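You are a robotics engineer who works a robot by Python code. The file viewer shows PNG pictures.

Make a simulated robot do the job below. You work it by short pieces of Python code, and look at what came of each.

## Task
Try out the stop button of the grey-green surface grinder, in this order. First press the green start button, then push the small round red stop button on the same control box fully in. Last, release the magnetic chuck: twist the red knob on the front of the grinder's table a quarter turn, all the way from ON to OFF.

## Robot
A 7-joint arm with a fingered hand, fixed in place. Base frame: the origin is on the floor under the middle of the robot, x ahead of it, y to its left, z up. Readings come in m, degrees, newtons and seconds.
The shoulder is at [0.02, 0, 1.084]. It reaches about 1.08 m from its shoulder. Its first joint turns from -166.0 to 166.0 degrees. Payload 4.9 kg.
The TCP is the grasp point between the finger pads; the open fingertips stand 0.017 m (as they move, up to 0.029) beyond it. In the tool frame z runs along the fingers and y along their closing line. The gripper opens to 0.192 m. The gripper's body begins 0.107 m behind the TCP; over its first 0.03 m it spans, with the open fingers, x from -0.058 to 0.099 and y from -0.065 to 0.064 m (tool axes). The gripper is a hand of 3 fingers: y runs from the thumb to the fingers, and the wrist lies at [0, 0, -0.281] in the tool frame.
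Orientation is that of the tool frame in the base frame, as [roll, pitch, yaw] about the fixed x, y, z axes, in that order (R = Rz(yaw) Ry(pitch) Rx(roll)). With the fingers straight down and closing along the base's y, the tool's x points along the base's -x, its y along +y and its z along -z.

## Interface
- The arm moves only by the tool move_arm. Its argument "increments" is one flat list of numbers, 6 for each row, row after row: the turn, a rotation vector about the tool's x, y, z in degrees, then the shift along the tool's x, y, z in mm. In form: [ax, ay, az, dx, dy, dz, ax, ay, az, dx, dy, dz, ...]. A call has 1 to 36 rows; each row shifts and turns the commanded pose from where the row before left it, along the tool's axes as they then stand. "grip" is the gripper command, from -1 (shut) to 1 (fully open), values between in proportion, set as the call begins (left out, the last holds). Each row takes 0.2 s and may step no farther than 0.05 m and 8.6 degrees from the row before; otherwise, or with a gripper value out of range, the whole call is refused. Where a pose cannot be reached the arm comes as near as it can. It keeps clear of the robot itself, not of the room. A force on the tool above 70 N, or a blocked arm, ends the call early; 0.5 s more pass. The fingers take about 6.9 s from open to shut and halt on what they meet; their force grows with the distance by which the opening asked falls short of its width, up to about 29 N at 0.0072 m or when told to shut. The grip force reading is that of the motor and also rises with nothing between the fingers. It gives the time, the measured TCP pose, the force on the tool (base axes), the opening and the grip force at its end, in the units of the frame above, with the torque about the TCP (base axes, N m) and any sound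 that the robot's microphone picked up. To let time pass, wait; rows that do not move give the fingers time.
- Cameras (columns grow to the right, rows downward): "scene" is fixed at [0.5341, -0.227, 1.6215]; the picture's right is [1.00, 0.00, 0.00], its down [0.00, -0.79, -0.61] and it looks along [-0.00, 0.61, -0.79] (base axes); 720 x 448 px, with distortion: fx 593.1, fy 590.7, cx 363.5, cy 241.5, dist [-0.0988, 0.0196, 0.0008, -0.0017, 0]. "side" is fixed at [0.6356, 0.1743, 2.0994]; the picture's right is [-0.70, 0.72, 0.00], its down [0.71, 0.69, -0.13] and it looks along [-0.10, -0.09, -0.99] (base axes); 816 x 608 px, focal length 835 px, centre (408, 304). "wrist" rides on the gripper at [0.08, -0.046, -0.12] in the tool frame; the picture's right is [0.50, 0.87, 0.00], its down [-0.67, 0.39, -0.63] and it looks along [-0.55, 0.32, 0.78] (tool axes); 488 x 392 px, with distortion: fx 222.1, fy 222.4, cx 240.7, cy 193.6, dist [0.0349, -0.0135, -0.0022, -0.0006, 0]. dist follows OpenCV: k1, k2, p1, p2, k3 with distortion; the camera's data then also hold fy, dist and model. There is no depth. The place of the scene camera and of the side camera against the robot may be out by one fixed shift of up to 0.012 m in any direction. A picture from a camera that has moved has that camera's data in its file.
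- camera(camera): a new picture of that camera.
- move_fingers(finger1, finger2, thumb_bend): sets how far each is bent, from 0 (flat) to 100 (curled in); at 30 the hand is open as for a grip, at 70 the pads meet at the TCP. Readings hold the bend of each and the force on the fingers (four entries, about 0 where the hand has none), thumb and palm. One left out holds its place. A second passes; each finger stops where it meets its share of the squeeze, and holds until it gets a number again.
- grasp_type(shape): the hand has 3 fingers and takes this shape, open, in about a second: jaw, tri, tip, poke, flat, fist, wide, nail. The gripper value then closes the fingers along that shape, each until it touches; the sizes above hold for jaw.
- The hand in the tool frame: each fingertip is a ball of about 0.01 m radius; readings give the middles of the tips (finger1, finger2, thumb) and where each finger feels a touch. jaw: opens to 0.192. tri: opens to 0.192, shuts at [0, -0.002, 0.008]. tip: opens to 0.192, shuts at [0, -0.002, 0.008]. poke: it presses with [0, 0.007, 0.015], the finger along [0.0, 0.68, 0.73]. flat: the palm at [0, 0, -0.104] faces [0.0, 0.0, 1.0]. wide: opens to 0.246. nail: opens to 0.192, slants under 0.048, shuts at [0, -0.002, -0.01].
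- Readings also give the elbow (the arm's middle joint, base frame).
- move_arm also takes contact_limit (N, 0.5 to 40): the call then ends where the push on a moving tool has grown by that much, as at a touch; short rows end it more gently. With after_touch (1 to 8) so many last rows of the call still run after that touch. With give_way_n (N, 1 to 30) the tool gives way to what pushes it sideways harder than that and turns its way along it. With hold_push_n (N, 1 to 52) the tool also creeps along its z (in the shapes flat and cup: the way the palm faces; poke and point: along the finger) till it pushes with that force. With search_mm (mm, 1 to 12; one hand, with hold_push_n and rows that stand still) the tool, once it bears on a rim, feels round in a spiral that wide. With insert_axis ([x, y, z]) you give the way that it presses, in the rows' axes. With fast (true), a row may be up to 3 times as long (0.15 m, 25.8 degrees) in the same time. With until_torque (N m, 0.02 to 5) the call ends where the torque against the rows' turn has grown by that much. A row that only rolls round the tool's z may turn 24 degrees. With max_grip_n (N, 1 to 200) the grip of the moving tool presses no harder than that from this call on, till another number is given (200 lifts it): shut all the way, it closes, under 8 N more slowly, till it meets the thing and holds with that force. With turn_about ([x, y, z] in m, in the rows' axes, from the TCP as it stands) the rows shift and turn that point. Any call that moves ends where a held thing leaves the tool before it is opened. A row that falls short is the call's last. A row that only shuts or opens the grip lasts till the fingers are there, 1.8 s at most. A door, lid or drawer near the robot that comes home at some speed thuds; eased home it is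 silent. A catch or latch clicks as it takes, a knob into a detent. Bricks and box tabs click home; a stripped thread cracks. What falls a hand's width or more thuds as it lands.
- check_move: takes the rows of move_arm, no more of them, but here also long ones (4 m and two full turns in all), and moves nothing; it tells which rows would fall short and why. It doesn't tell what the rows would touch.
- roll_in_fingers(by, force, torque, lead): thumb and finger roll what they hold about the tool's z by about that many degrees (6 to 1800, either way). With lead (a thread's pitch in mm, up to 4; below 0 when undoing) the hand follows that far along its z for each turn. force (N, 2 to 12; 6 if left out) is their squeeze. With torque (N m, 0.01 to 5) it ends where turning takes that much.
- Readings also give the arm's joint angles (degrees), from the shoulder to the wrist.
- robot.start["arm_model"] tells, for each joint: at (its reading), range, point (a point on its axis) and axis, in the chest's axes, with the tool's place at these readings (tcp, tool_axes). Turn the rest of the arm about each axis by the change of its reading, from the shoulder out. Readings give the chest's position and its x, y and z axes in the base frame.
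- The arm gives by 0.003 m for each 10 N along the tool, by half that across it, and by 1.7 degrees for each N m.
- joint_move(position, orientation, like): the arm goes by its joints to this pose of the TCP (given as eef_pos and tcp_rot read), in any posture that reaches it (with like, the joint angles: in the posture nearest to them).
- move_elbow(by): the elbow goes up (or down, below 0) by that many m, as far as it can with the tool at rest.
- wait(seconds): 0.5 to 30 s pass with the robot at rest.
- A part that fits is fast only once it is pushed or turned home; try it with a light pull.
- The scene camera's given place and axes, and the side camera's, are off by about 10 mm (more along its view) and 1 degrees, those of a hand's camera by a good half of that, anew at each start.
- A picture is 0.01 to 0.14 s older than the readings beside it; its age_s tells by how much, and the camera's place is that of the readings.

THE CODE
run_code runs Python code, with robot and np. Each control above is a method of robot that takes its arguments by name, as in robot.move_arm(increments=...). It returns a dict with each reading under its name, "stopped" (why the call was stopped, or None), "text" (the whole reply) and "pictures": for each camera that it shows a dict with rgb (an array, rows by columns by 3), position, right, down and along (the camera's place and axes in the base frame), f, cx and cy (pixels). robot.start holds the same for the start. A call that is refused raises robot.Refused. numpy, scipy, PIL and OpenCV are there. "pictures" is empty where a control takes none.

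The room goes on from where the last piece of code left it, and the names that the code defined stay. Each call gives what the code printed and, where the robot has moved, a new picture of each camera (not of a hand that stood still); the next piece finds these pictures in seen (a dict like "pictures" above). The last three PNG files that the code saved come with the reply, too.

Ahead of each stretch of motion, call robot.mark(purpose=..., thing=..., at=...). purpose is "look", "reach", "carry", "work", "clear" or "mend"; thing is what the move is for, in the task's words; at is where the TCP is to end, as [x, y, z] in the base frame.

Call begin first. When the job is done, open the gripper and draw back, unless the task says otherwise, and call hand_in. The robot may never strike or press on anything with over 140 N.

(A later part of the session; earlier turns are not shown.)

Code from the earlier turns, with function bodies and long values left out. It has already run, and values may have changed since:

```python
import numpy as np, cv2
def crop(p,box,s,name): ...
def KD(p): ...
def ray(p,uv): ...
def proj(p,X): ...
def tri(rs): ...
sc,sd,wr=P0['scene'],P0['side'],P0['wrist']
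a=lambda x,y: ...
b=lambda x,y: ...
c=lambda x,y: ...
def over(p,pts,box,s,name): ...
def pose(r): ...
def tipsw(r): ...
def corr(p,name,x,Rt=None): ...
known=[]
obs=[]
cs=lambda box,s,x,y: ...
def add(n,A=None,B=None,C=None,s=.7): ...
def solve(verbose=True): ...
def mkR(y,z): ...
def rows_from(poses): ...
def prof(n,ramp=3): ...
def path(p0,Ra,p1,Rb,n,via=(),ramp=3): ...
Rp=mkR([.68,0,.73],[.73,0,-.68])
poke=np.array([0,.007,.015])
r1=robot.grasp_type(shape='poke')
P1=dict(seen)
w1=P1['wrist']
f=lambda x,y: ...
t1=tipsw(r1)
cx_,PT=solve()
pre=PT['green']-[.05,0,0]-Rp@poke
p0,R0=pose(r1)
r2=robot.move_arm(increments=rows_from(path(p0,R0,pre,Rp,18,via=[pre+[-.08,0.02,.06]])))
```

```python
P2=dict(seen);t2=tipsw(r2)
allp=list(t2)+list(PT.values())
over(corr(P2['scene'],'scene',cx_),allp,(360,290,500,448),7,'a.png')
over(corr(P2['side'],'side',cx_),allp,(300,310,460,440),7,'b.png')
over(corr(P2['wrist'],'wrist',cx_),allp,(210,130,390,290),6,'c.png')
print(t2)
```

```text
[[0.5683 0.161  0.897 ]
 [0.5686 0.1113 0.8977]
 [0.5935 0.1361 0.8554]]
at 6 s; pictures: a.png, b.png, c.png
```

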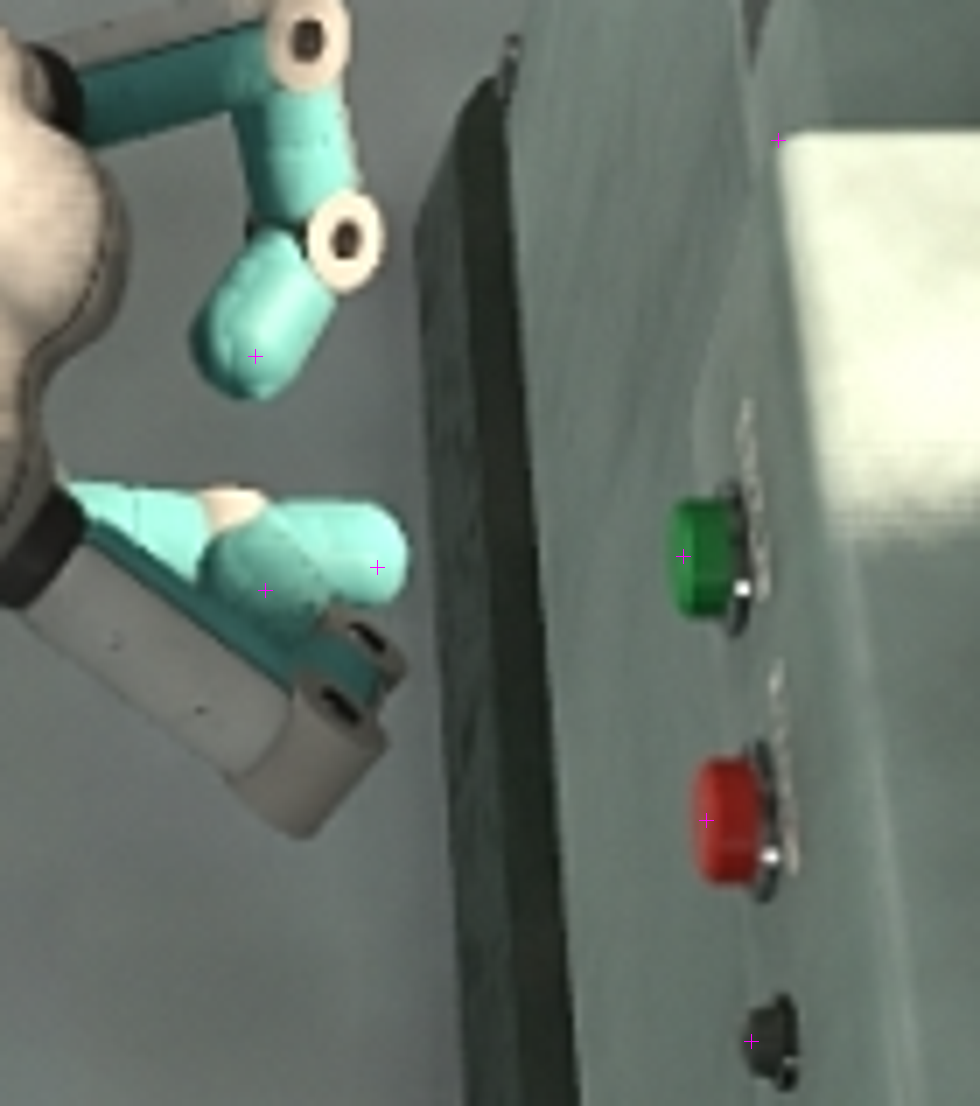

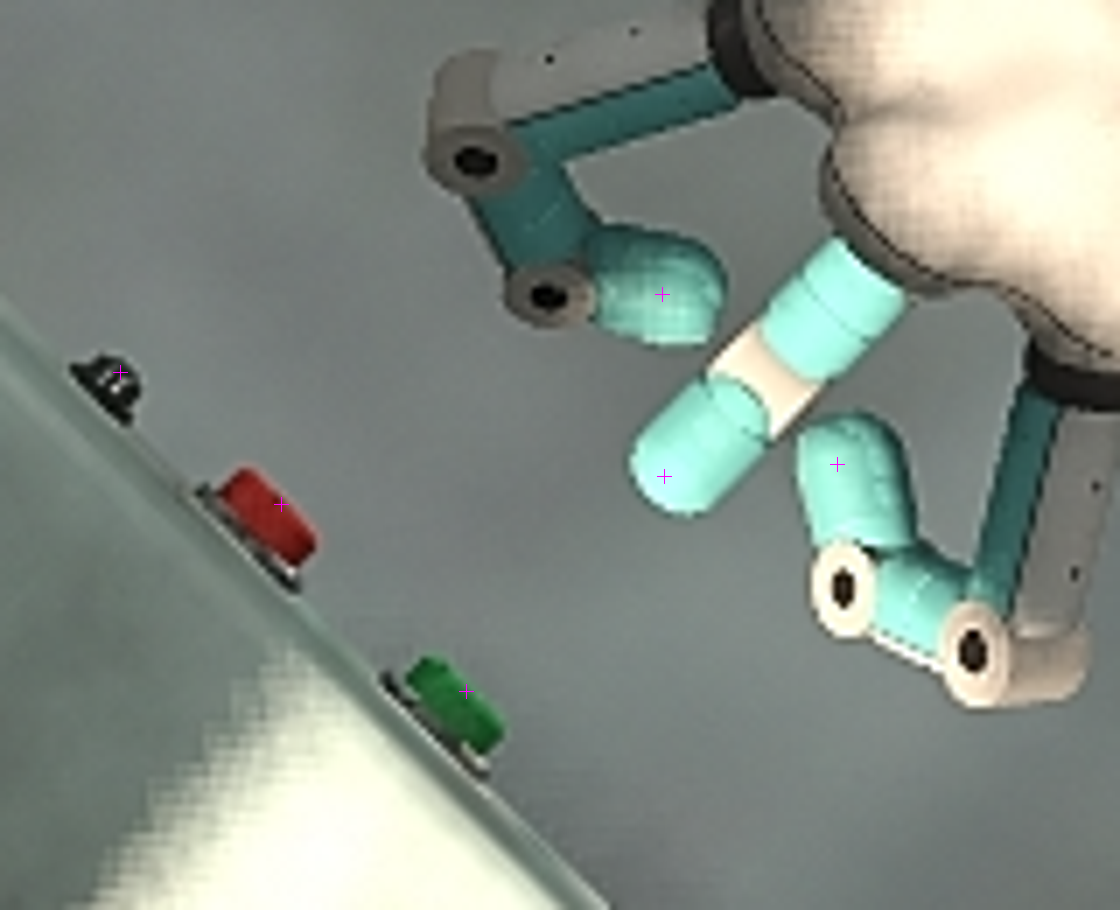

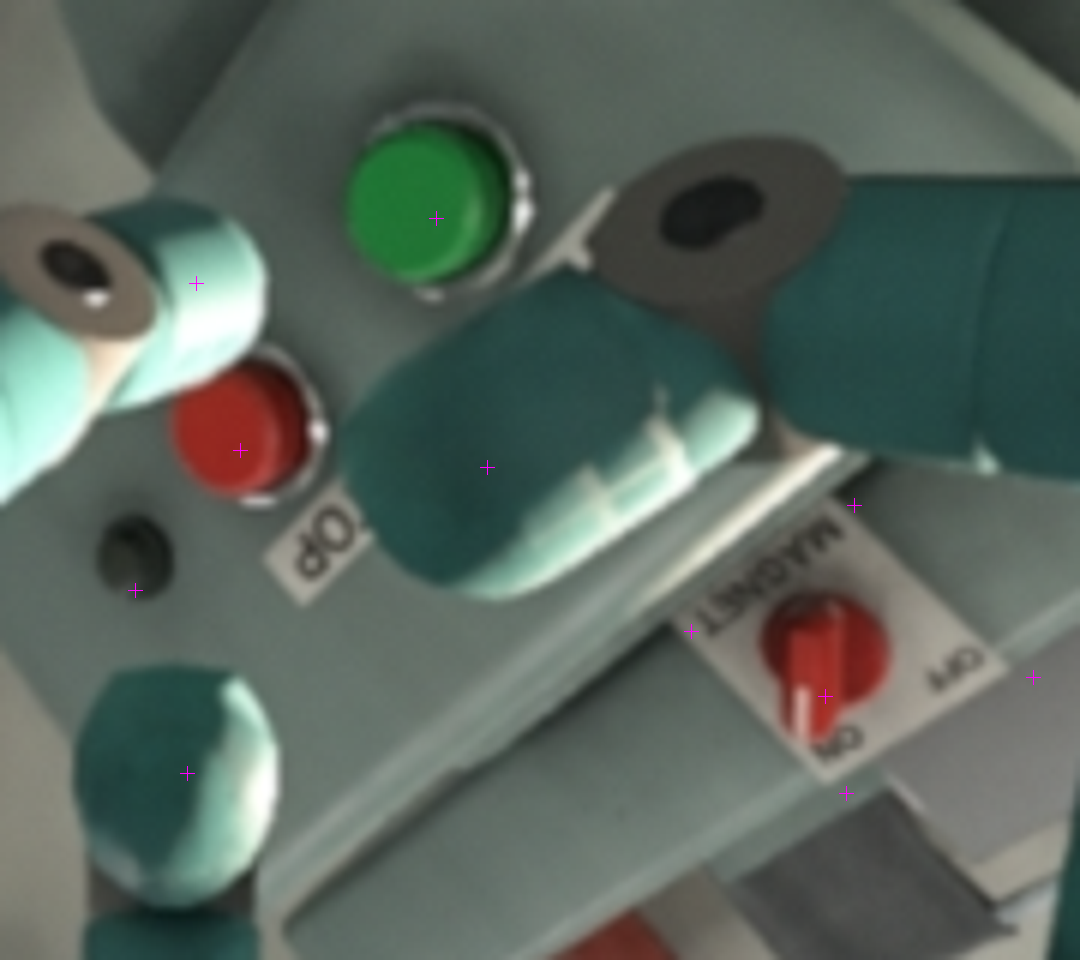

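```python
f=lambda x,y:cs((210,130),6,x,y);w2=P2['wrist']
for n,uv,s in [('green',(411,207),.6),('red',(225,432),.6),('black',(122,560),.8),('ktip',(802,684),.6),('pTL',(1012,665),.5),('pTR',(831,783),.5)]: obs.append(('wrist',w2,n,f(*uv),s))
for i,uv in enumerate([(252,338),(262,572),(360,553)]): known.append(('scene',P2['scene'],t2[i],cs((360,290),7,*uv),1.0))
for i,uv in enumerate([(672,288),(850,467),(682,464)]): known.append(('side',P2['side'],t2[i],cs((300,310),7,*uv),.8))
for i,uv in enumerate([(480,455),(175,770),(175,293)]): known.append(('wrist',w2,t2[i],f(*uv),2.5))
cx_,PT=solve()
```

```text
cost 1964.9997704026516 136
scene [-0.0086  0.0062 -0.0015] [0.1446 0.2295 0.2093]
side [ 0.0023 -0.004  -0.0154] [-0.1795  0.7299 -0.5628]
wrist [0.0019 0.001  0.0004] [-0.4071  0.1222 -0.7287]
bB [0.7674 0.196  0.9137] [0.0015 0.0014 0.0022]
bF [0.6754 0.1953 0.9138] [0.0013 0.0013 0.0022]
black [0.6634 0.0353 0.8489] [0.0009 0.0009 0.001 ]
green [0.6588 0.1354 0.8497] [0.0009 0.0007 0.0008]
ktip [0.7935 0.0662 0.9592] [0.0011 0.0012 0.0011]
pBL [0.8212 0.0951 0.9318] [0.001  0.0012 0.0014]
pBR [0.8212 0.0394 0.9319] [0.0011 0.0012 0.0014]
pTL [0.8216 0.095  0.9861] [0.001  0.0012 0.0011]
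pTR [0.8212 0.0392 0.9866] [0.0011 0.0013 0.0011]
red [0.6587 0.0796 0.8497] [0.0008 0.0008 0.0008]
[  1.5   1.2  -1.3   1.2   0.7  -0.1  -1.3  -2.   -1.2   1.9  -1.9  -1.2
   0.1   0.3   1.   -1.5  -0.3  -0.1  -0.1   0.7  -1.1   1.7  -0.3   0.6
   0.3  -0.1  -1.8  -0.4  -1.8  -1.   -0.1  -1.3  31.5  31.  -30.9 -30.8
  -0.7   1.5  -0.2   0.8   0.3   0.1   1.1  -0.6   0.3  -0.3  -0.9  -1.4
   0.4  -0.7   0.3  -0.7  -0.6  -0.   -0.1  -0.4  -1.    1.1  -0.1   0.8
   0.4  -0.6   0.5  -0.    0.6  -0.4   1.    0.1   1.1  -0.3  -0.1   0.3
   0.3   0.2   0.2   0.3   0.5  -0.1  -1.2  -0.1  -0.9   1.1  -0.3  -0.3
  -0.8  -0.4  -1.   -0.    0.3   0.3   0.4  -0.5   1.   -1.   -0.1   1.1
  -0.5   0.4  -0.4   0.8   0.1   0.6   0.5  -0.5  -0.3   0.2  -0.6   1.1
   0.6  -0.5   0.2  -0.2  -0.6  -0.1   0.   -0.5  -0.1   0.1]
at 6 s; pictures: none, as the robot has not moved
```

```python
k=list(known[-6]),list(known[-5]);k[0][2],k[1][2]=t2[1],t2[0];known[-6],known[-5]=tuple(k[0]),tuple(k[1])
cx_,PT=solve()
allp=list(t2)+list(PT.values())
over(corr(P2['scene'],'scene',cx_),allp,(360,290,640,448),4,'a.png')
over(corr(P2['side'],'side',cx_),allp,(210,310,460,500),4,'b.png')
over(corr(P2['wrist'],'wrist',cx_),allp,(210,130,410,290),5,'c.png')
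```

```text
cost 25.760741460126642 136
scene [-0.0082  0.0038  0.0046] [-0.0115  0.1298  0.2647]
side [ 0.0111 -0.0011  0.0037] [-0.1353  0.3203 -0.5021]
wrist [ 0.0014  0.001  -0.0001] [-0.3763  0.277  -0.6015]
bB [0.7645 0.1961 0.9144] [0.0014 0.0014 0.0022]
bF [0.6736 0.1954 0.9145] [0.0013 0.0013 0.0021]
black [0.6618 0.037  0.8495] [0.0009 0.0008 0.001 ]
green [0.6574 0.1363 0.8503] [0.0009 0.0007 0.0008]
ktip [0.7904 0.0679 0.9595] [0.0011 0.0012 0.0011]
pBL [0.8177 0.0964 0.9325] [0.001  0.0012 0.0014]
pBR [0.8177 0.0412 0.9325] [0.0011 0.0012 0.0014]
pTL [0.818  0.0964 0.9862] [0.001  0.0012 0.0011]
pTR [0.8177 0.0412 0.9866] [0.0011 0.0013 0.0011]
red [0.6571 0.0809 0.8503] [0.0008 0.0008 0.0008]
[ 1.   0.5 -1.   0.3  0.5 -0.2  0.6 -0.7 -0.1  0.7 -2.3 -1.1  0.1  0.3
  1.2 -1.2 -0.4 -1.2 -0.3 -0.1 -1.   1.6 -0.2  0.6  0.3 -0.  -0.7  0.4
 -0.7  0.1  1.2 -0.4  0.7  0.4 -0.  -1.3 -0.6  1.2 -0.1  0.8  0.5 -0.
  1.1 -0.6  1.  -0.1  0.1 -1.4  0.1 -0.5  0.9 -0.5  0.2 -0.4  0.4 -0.3
 -0.3  0.7 -0.2  0.9  0.1 -0.5 -0.1  0.  -0.1 -0.   0.1 -0.1  0.1 -0.1
 -0.4  0.3  0.2  0.5 -0.1  0.1  0.  -0.  -0.9  0.1 -0.4  1.1 -0.6 -0.4
 -0.7 -0.3 -0.7  0.2  0.   0.   0.3 -0.3  1.  -0.7  0.1  0.9 -0.3  0.
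 -0.6  0.5  0.1  0.6  0.4 -0.5 -0.3  0.2 -0.7  1.   0.7 -0.4  0.3 -0.1
 -0.3 -0.2  0.1 -0.4 -0.   0. ]
at 6 s; pictures: a.png, b.png, c.png
```

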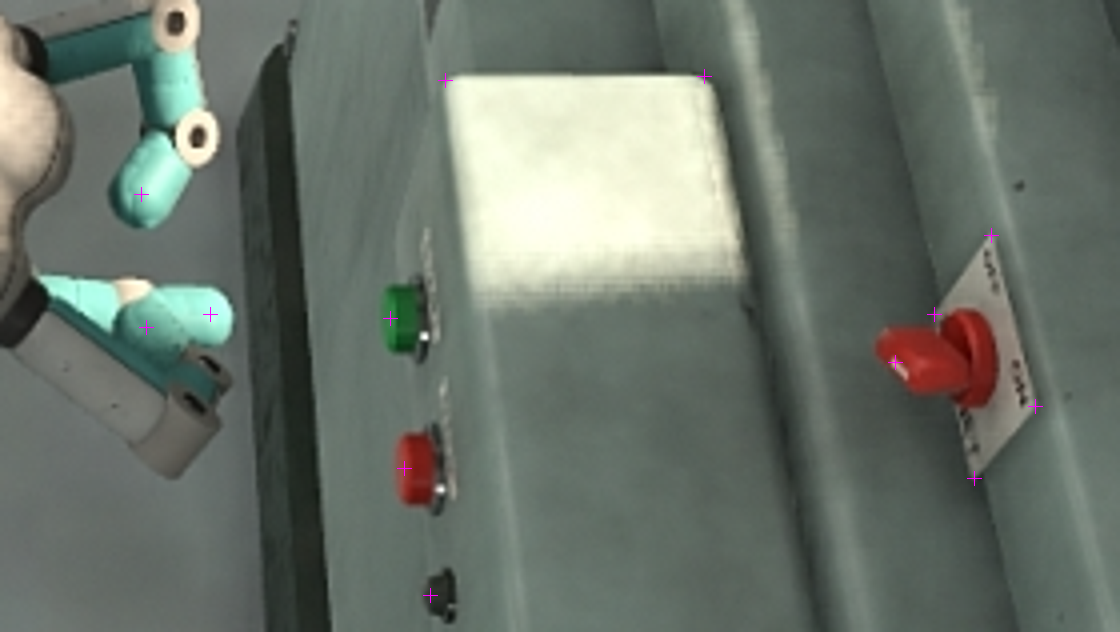

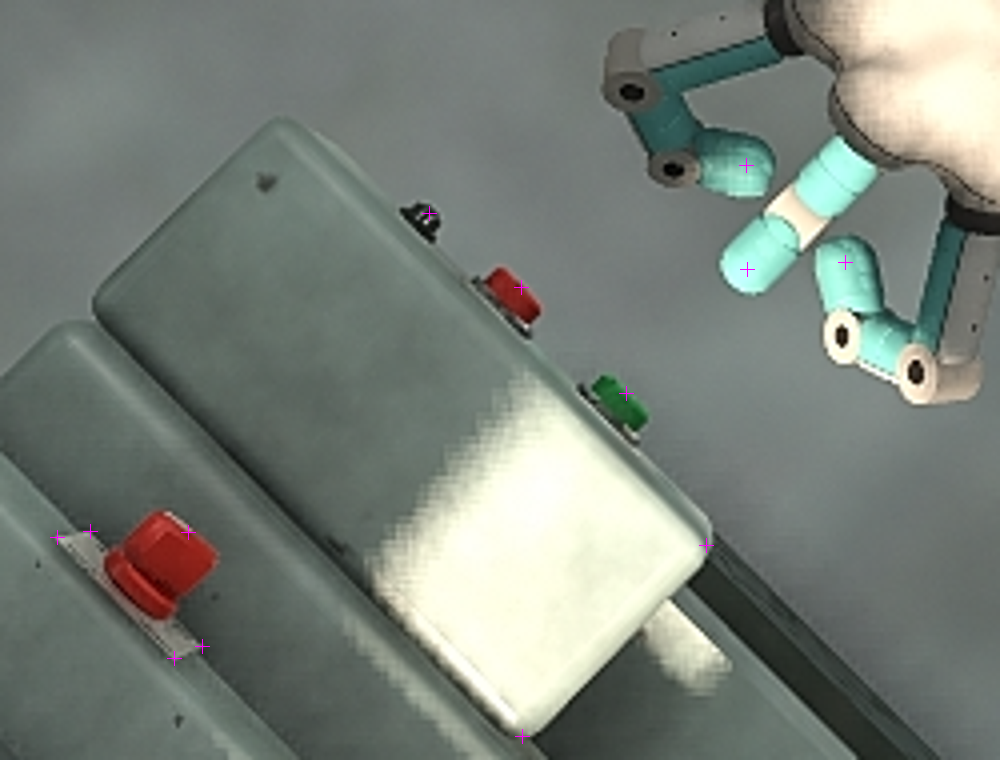

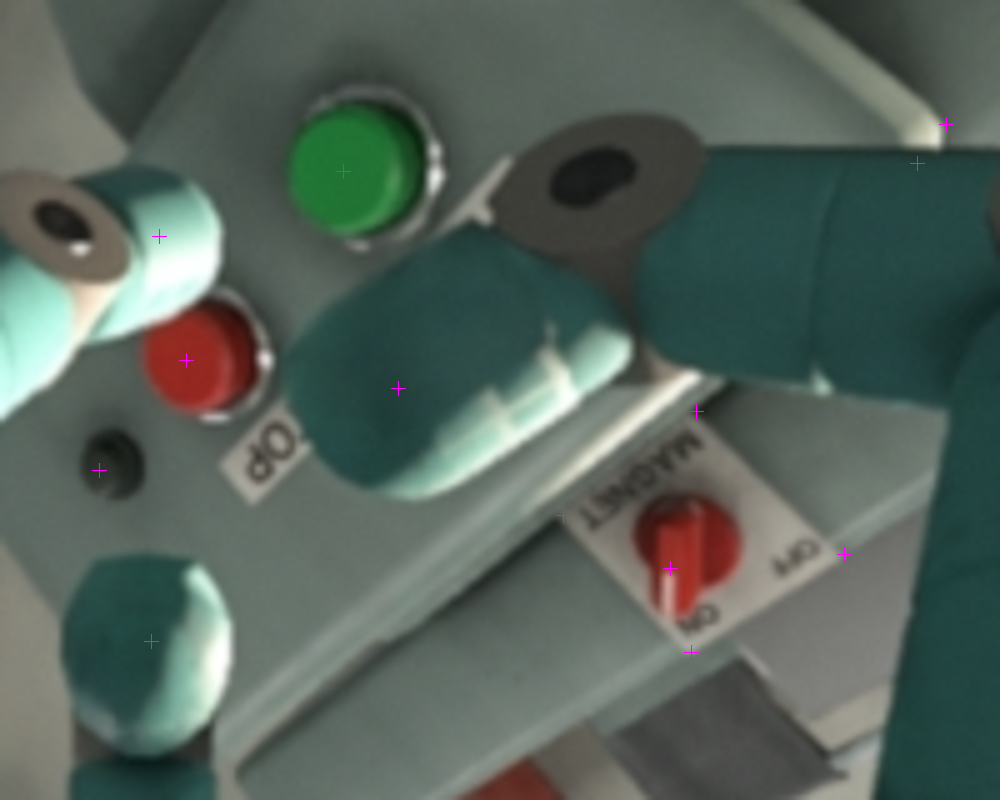

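```python
def line_rows(r,deltas):
    p,R=pose(r);ps=[(p,R)]+[(p+np.array(d,float),R) for d in deltas]
    return rows_from(ps),ps[-1][0]
tip=tipsw(r2)[2];G=PT['green'].copy()
dy,dz=G[1]-tip[1],G[2]-tip[2]
xn=G[0]-.0095-.004-tip[0]
ds=[[xn*s,dy*min(1,s*1.5),dz*min(1,s*1.5)] for s in np.linspace(0,1,11)[1:]]
ds+=[[xn+.0015*i,dy,dz] for i in range(1,12)]
rows,end=line_rows(r2,ds)
robot.mark(purpose="work",thing="green start button",at=[float(v) for v in end])
r3=robot.move_arm(increments=rows,contact_limit=10)
print(r3['text']);print(tipsw(r3)[2])
pp={n:robot.camera(camera=n)['pictures'][n] for n in('scene','side','wrist')}
crop(pp['scene'],(400,310,520,448),6,'a.png');crop(pp['side'],(290,340,420,450),7,'b.png');crop(pp['wrist'],(150,130,380,320),4,'c.png')
```

```text
time: 10.5
eef_pos: [0.6485, 0.1366, 0.8549]
tcp_rot: [133.3, 0.1, 90.1]
wrist_force: [-3.0, -0.2, 0.6]
wrist_torque: [0.01, 0.04, 0.0]
grip_width: 0.0
grasp_force: 0.0
shape: poke
bend: [76.0, 77.0, 91.0]
finger forces: [0.1, 0.1, 0.1, 0.1, 2.7, 0.0]
fingertips: [[0.0252, 0.0134, -0.0389], [-0.0245, 0.014, -0.0392], [0.0003, 0.0003, 0.0079]]
touch: [-, -, [-0.0018, 0.0021, 0.0177]]
joint angles: [-13.2, -24.5, 82.8, 82.1, -122.9, 11.4, 132.3]
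elbow: [0.1206, 0.0248, 1.3104]
joints allow a turn about the tool's z of: [60.0, -330.0]
chest position: [-0.0001, -0.0005, 1.084]
chest axes: [[1.0, -0.0004, 0.0], [0.0004, 1.0, 0.0], [0.0, 0.0, 1.0]]
heard: click
stopped in row 21: the force on the tool changed by as much as was asked; the commanded pose now lies on the row's line, as far along as the tool got
[0.6545 0.1369 0.8497]
at 11 s; pictures: scene, wrist, side, a.png, b.png, c.png
```

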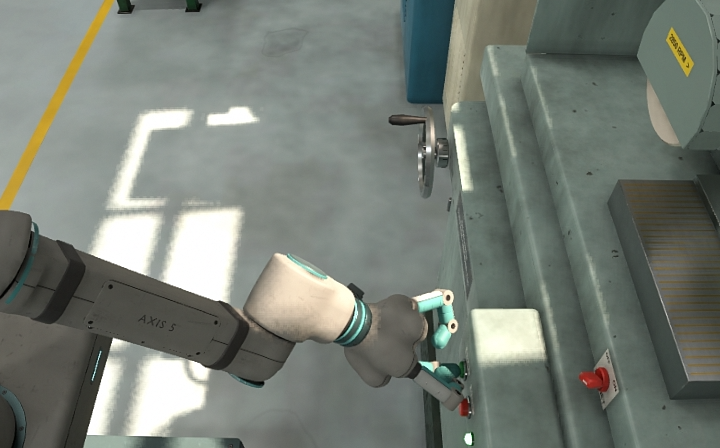

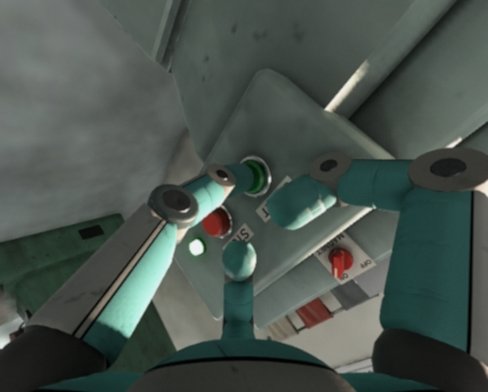

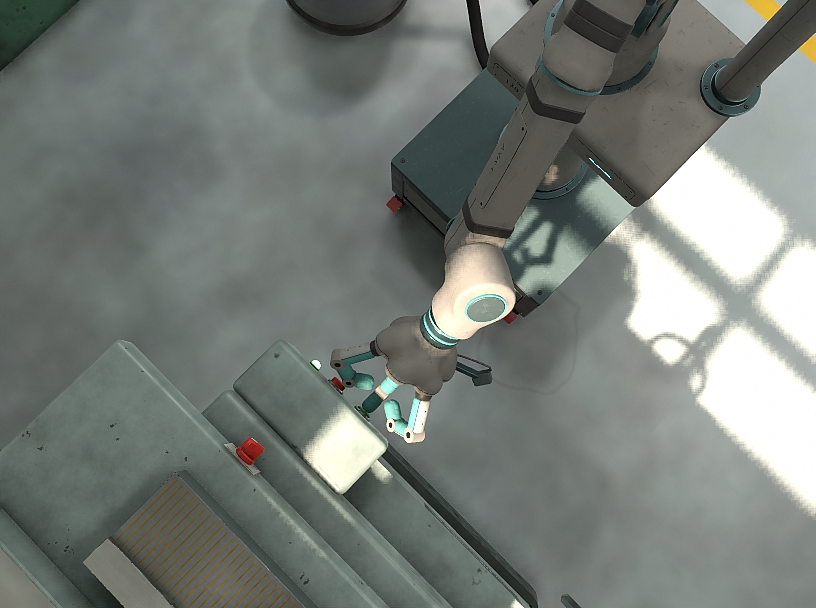

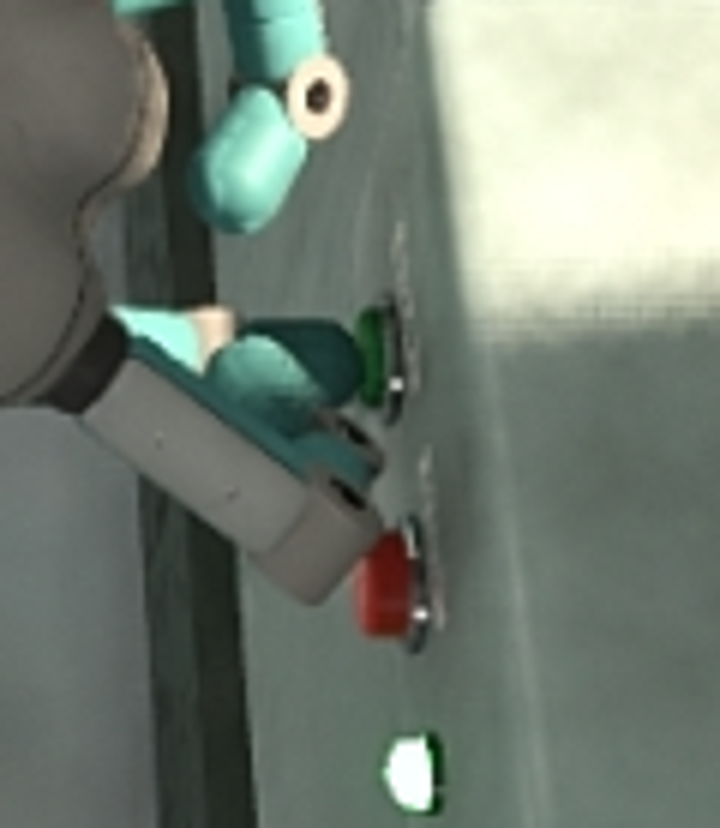

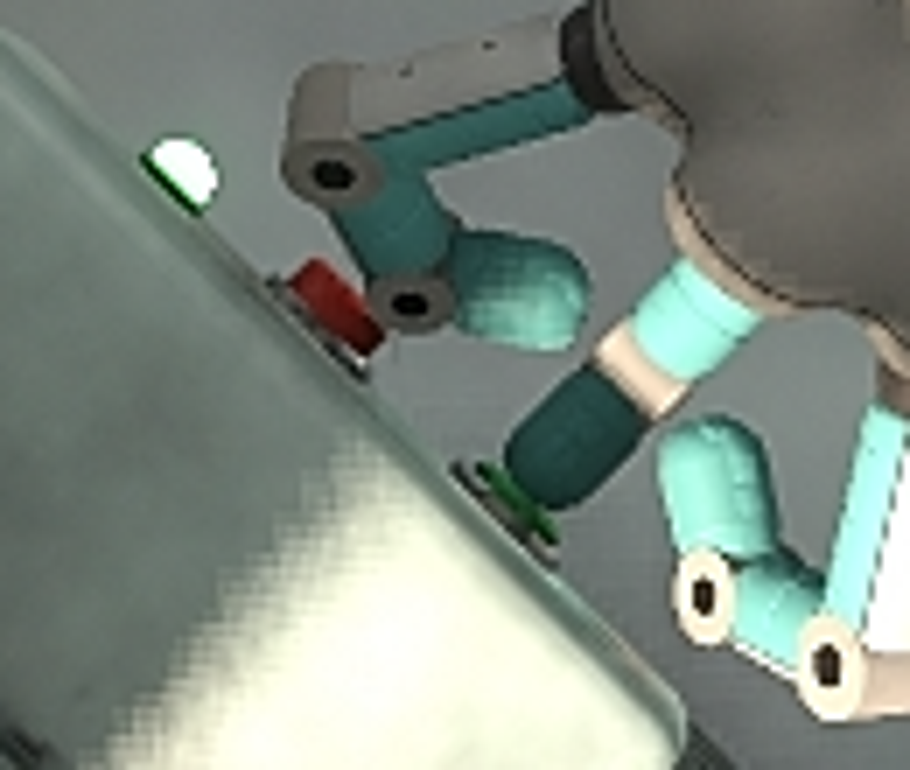

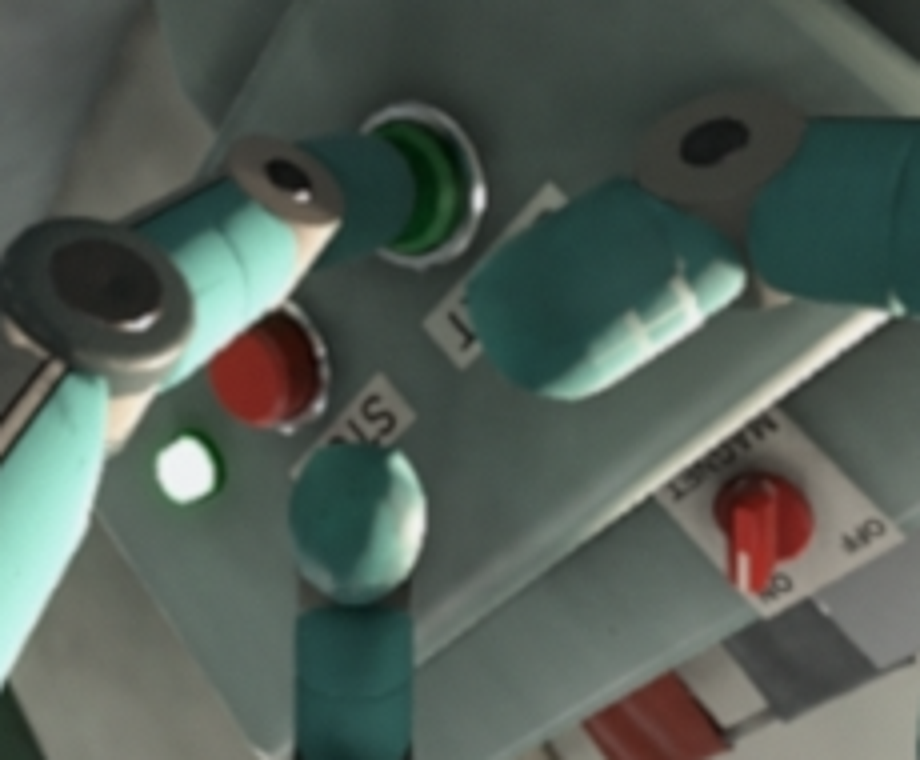

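```python
P3=pp
tip=tipsw(r3)[2];Rd=PT['red'].copy()
p,R=pose(r3)
goal=p+(np.array([0.639,Rd[1],Rd[2]])-tip)
ps=path(p,R,goal,R,8,via=[p+[-.035,0,0],goal+[-.02,0,0]],ramp=2)
print([ (q[0]-p+tip).round(3) for q in ps])
robot.mark(purpose="reach",thing="red stop button",at=[float(v) for v in goal])
r4=robot.move_arm(increments=rows_from(ps))
print(r4['text']);print(tipsw(r4)[2])
```

```text
[array([0.654, 0.137, 0.85 ]), array([0.649, 0.136, 0.85 ]), array([0.638, 0.132, 0.85 ]), array([0.63 , 0.122, 0.85 ]), array([0.626, 0.109, 0.85 ]), array([0.626, 0.096, 0.85 ]), array([0.63 , 0.086, 0.85 ]), array([0.636, 0.081, 0.85 ]), array([0.639, 0.081, 0.85 ])]
time: 13.2
eef_pos: [0.634, 0.0806, 0.8562]
tcp_rot: [133.2, 0.1, 90.1]
wrist_force: [0.4, -0.4, 0.2]
wrist_torque: [0.0, 0.01, -0.02]
grip_width: 0.0
grasp_force: 0.0
shape: poke
bend: [76.0, 77.0, 91.0]
finger forces: [0.1, 0.0, 0.1, 0.0, 0.0, 0.0]
fingertips: [[0.0252, 0.0134, -0.0389], [-0.0245, 0.014, -0.0392], [0.0003, 0.0003, 0.0079]]
joint angles: [-4.0, -36.7, 92.4, 81.1, -140.2, 4.5, 142.8]
elbow: [0.0838, 0.0048, 1.297]
joints allow a turn about the tool's z of: [40.0, -330.0]
chest position: [-0.0001, -0.0005, 1.084]
chest axes: [[1.0, -0.0004, 0.0], [0.0004, 1.0, 0.0], [0.0, 0.0, 1.0]]
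[0.64   0.0809 0.851 ]
at 13 s; pictures: scene, wrist, side
```

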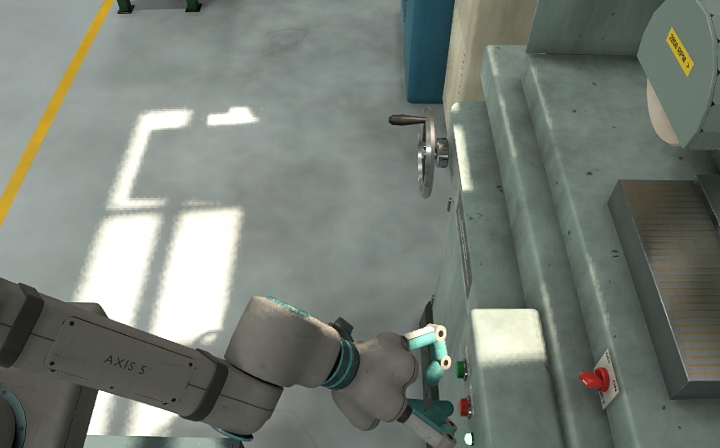

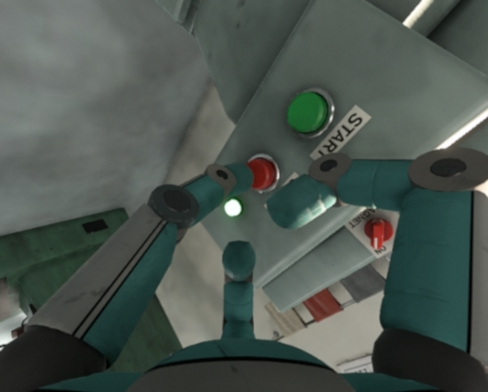

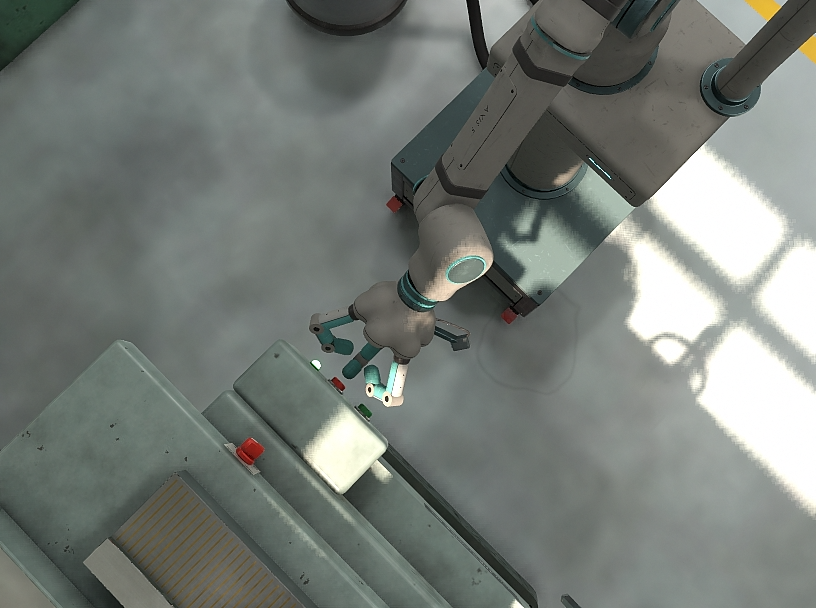

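```python
P4=dict(seen)
ds=[[.003,0,0],[.006,0,0]]+[[.006+.0015*i,0,0] for i in range(1,13)]
rows,end=line_rows(r4,ds)
robot.mark(purpose="work",thing="red stop button",at=[0.650,0.0806,0.856])
r5=robot.move_arm(increments=rows,contact_limit=15)
print(r5['text']);print(tipsw(r5)[2])
P5={n:robot.camera(camera=n)['pictures'][n] for n in('scene','side','wrist')}
crop(P5['scene'],(400,310,520,448),6,'a.png');crop(P5['side'],(280,310,420,440),7,'b.png');crop(P5['wrist'],(180,70,410,270),4,'c.png')
```

```text
time: 16.7
eef_pos: [0.6478, 0.0803, 0.8557]
tcp_rot: [133.5, 0.0, 89.9]
wrist_force: [-2.6, 0.3, -1.0]
wrist_torque: [-0.02, 0.0, 0.02]
grip_width: 0.0
grasp_force: 0.1
shape: poke
bend: [76.0, 77.0, 90.0]
finger forces: [0.0, 0.0, 0.1, 0.0, 2.9, 0.1]
fingertips: [[0.0252, 0.0134, -0.0389], [-0.0245, 0.014, -0.0392], [0.0003, 0.0003, 0.0079]]
touch: [-, -, [-0.0008, 0.002, 0.0182]]
joint angles: [-4.1, -32.5, 90.8, 78.5, -138.2, 4.6, 141.1]
elbow: [0.0982, 0.0054, 1.2991]
joints allow a turn about the tool's z of: [50.0, -330.0]
chest position: [-0.0001, -0.0005, 1.084]
chest axes: [[1.0, -0.0004, 0.0], [0.0004, 1.0, 0.0], [0.0, 0.0, 1.0]]
heard: click
stopped in row 14: the force on the tool changed by as much as was asked; the commanded pose now lies on the row's line, as far along as the tool got
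[0.6537 0.0806 0.8505]
at 17 s; pictures: scene, wrist, side, a.png, b.png, c.png
```

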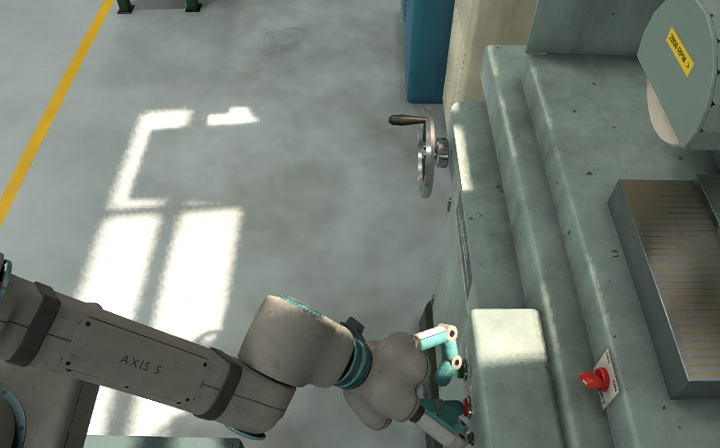

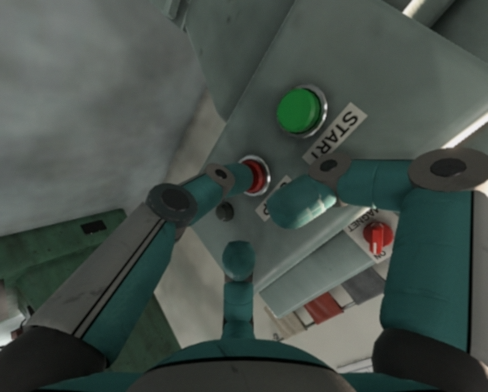

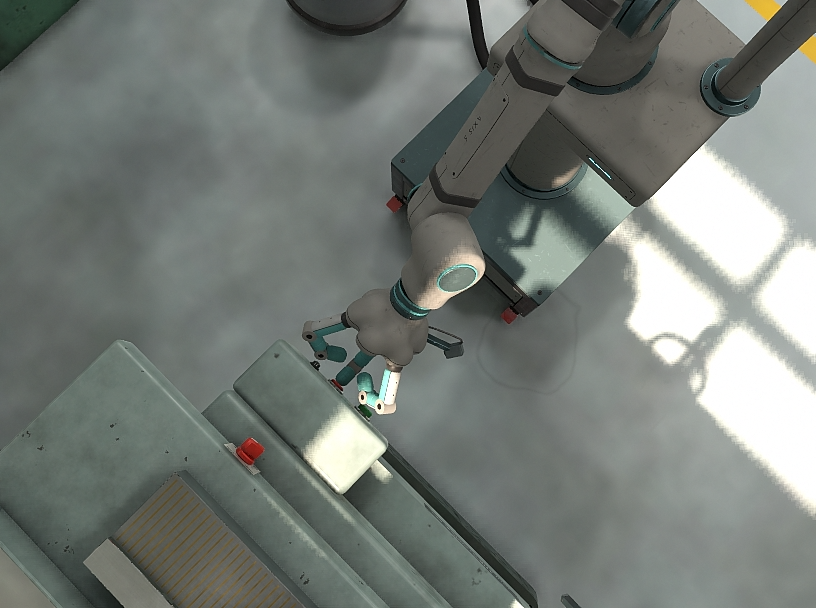

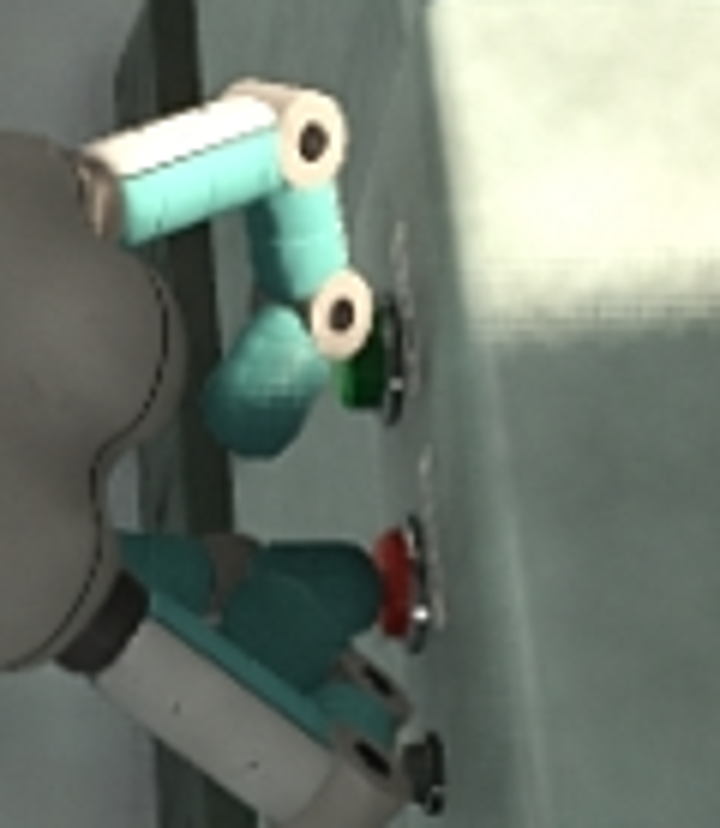

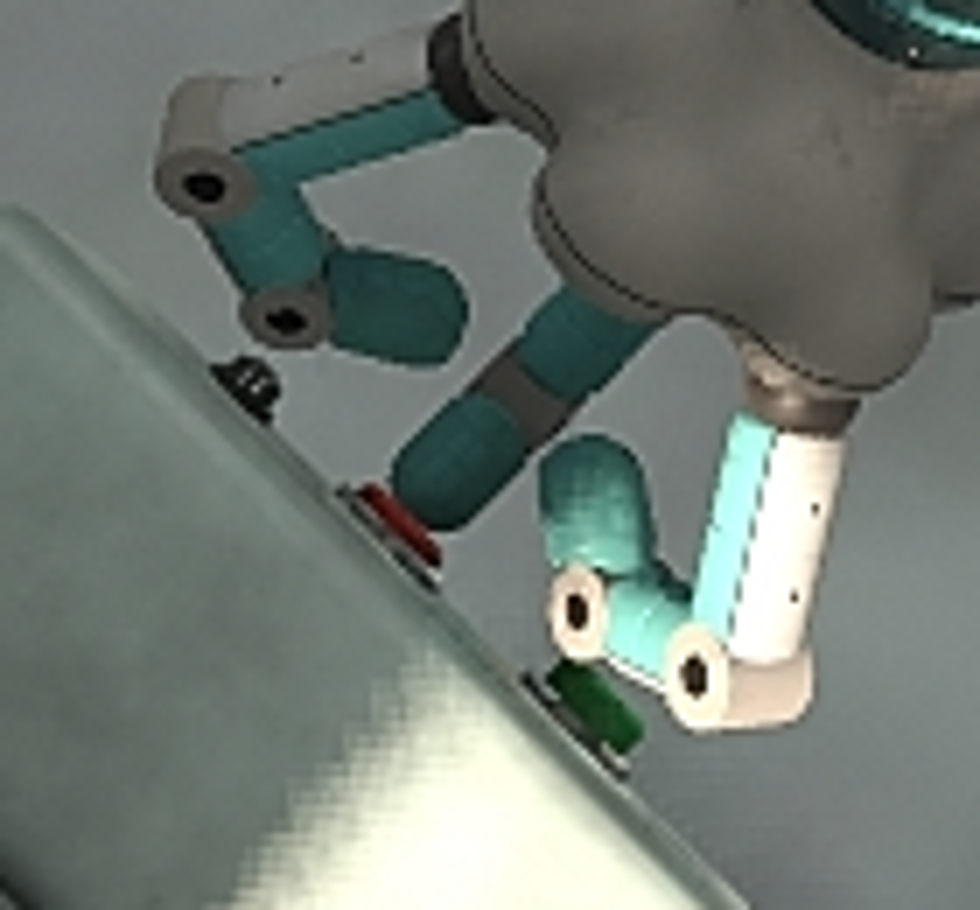

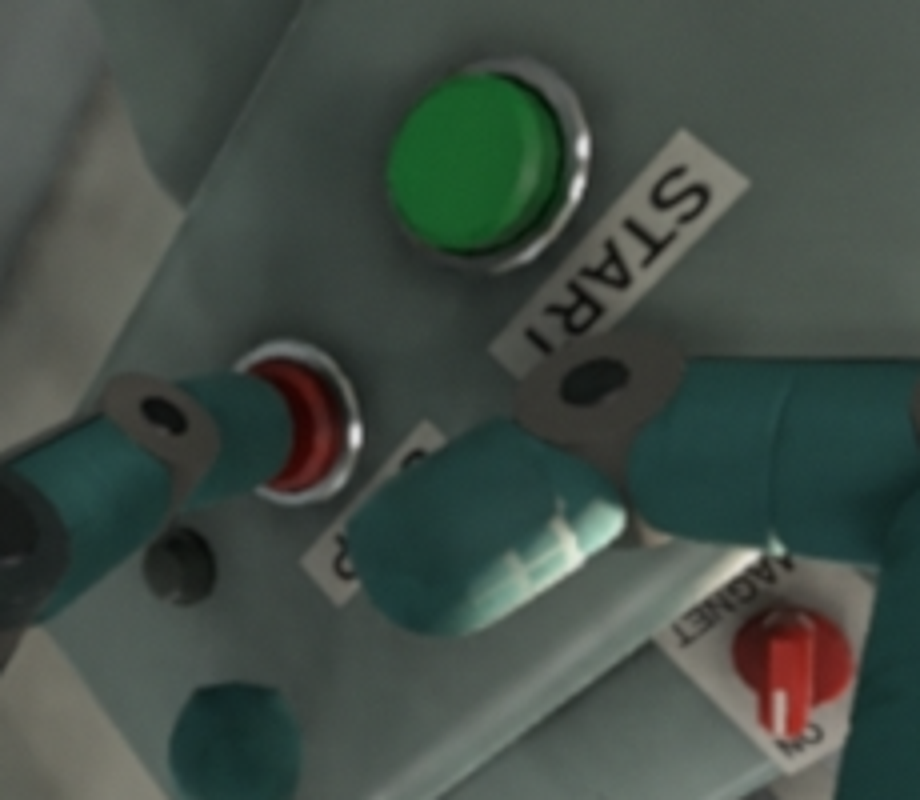

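```python
csc,csd=corr(sc,'scene',cx_),corr(sd,'side',cx_)
p2,R2=pose(r2)
for nm,A,B,ang in [('f1 PIP',(306,40),(972,652),30),('f1 DIP',(346,239),(843,586),30),('f2 PIP',(341,704),(475,160),150),('f2 DIP',(366,637),(548,296),150)]:
    X,e=tri([ray(csc,cs((360,290),7,*A)),ray(csd,cs((300,310),7,*B))]);t=R2.T@(X-p2);an=np.radians(ang)
    print(nm,t,'rad',t[0]*np.cos(an)+t[1]*np.sin(an),'lat',-t[0]*np.sin(an)+t[1]*np.cos(an),e[0])
def avg(n,k=10):
    ps=[robot.camera(camera=n)['pictures'][n] for _ in range(k)]
    q=dict(ps[0]);q['rgb']=np.mean([x['rgb'] for x in ps],0).astype(np.uint8);return q
A5={n:avg(n,4) for n in('scene','side','wrist')}
crop(A5['scene'],(560,335,640,420),12,'a.png');crop(A5['side'],(195,380,295,490),10,'b.png');crop(A5['scene'],(440,20,660,240),5,'c.png')
```

```text
f1 PIP [ 0.0694  0.0501 -0.0574] rad 0.08519348806771451 lat 0.00866228105553165 0.00042524521587464204
f1 DIP [ 0.0422  0.034  -0.0314] rad 0.05353001405895322 lat 0.008384324833773715 9.169099241442546e-05
f2 PIP [-0.0689  0.0514 -0.0589] rad 0.08536126072301044 lat -0.01011263967203857 6.60882709093278e-05
f2 DIP [-0.0417  0.0336 -0.0312] rad 0.05293430235457939 lat -0.008192184282465816 0.00020418466871862474
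at 17 s; pictures: a.png, b.png, c.png
```

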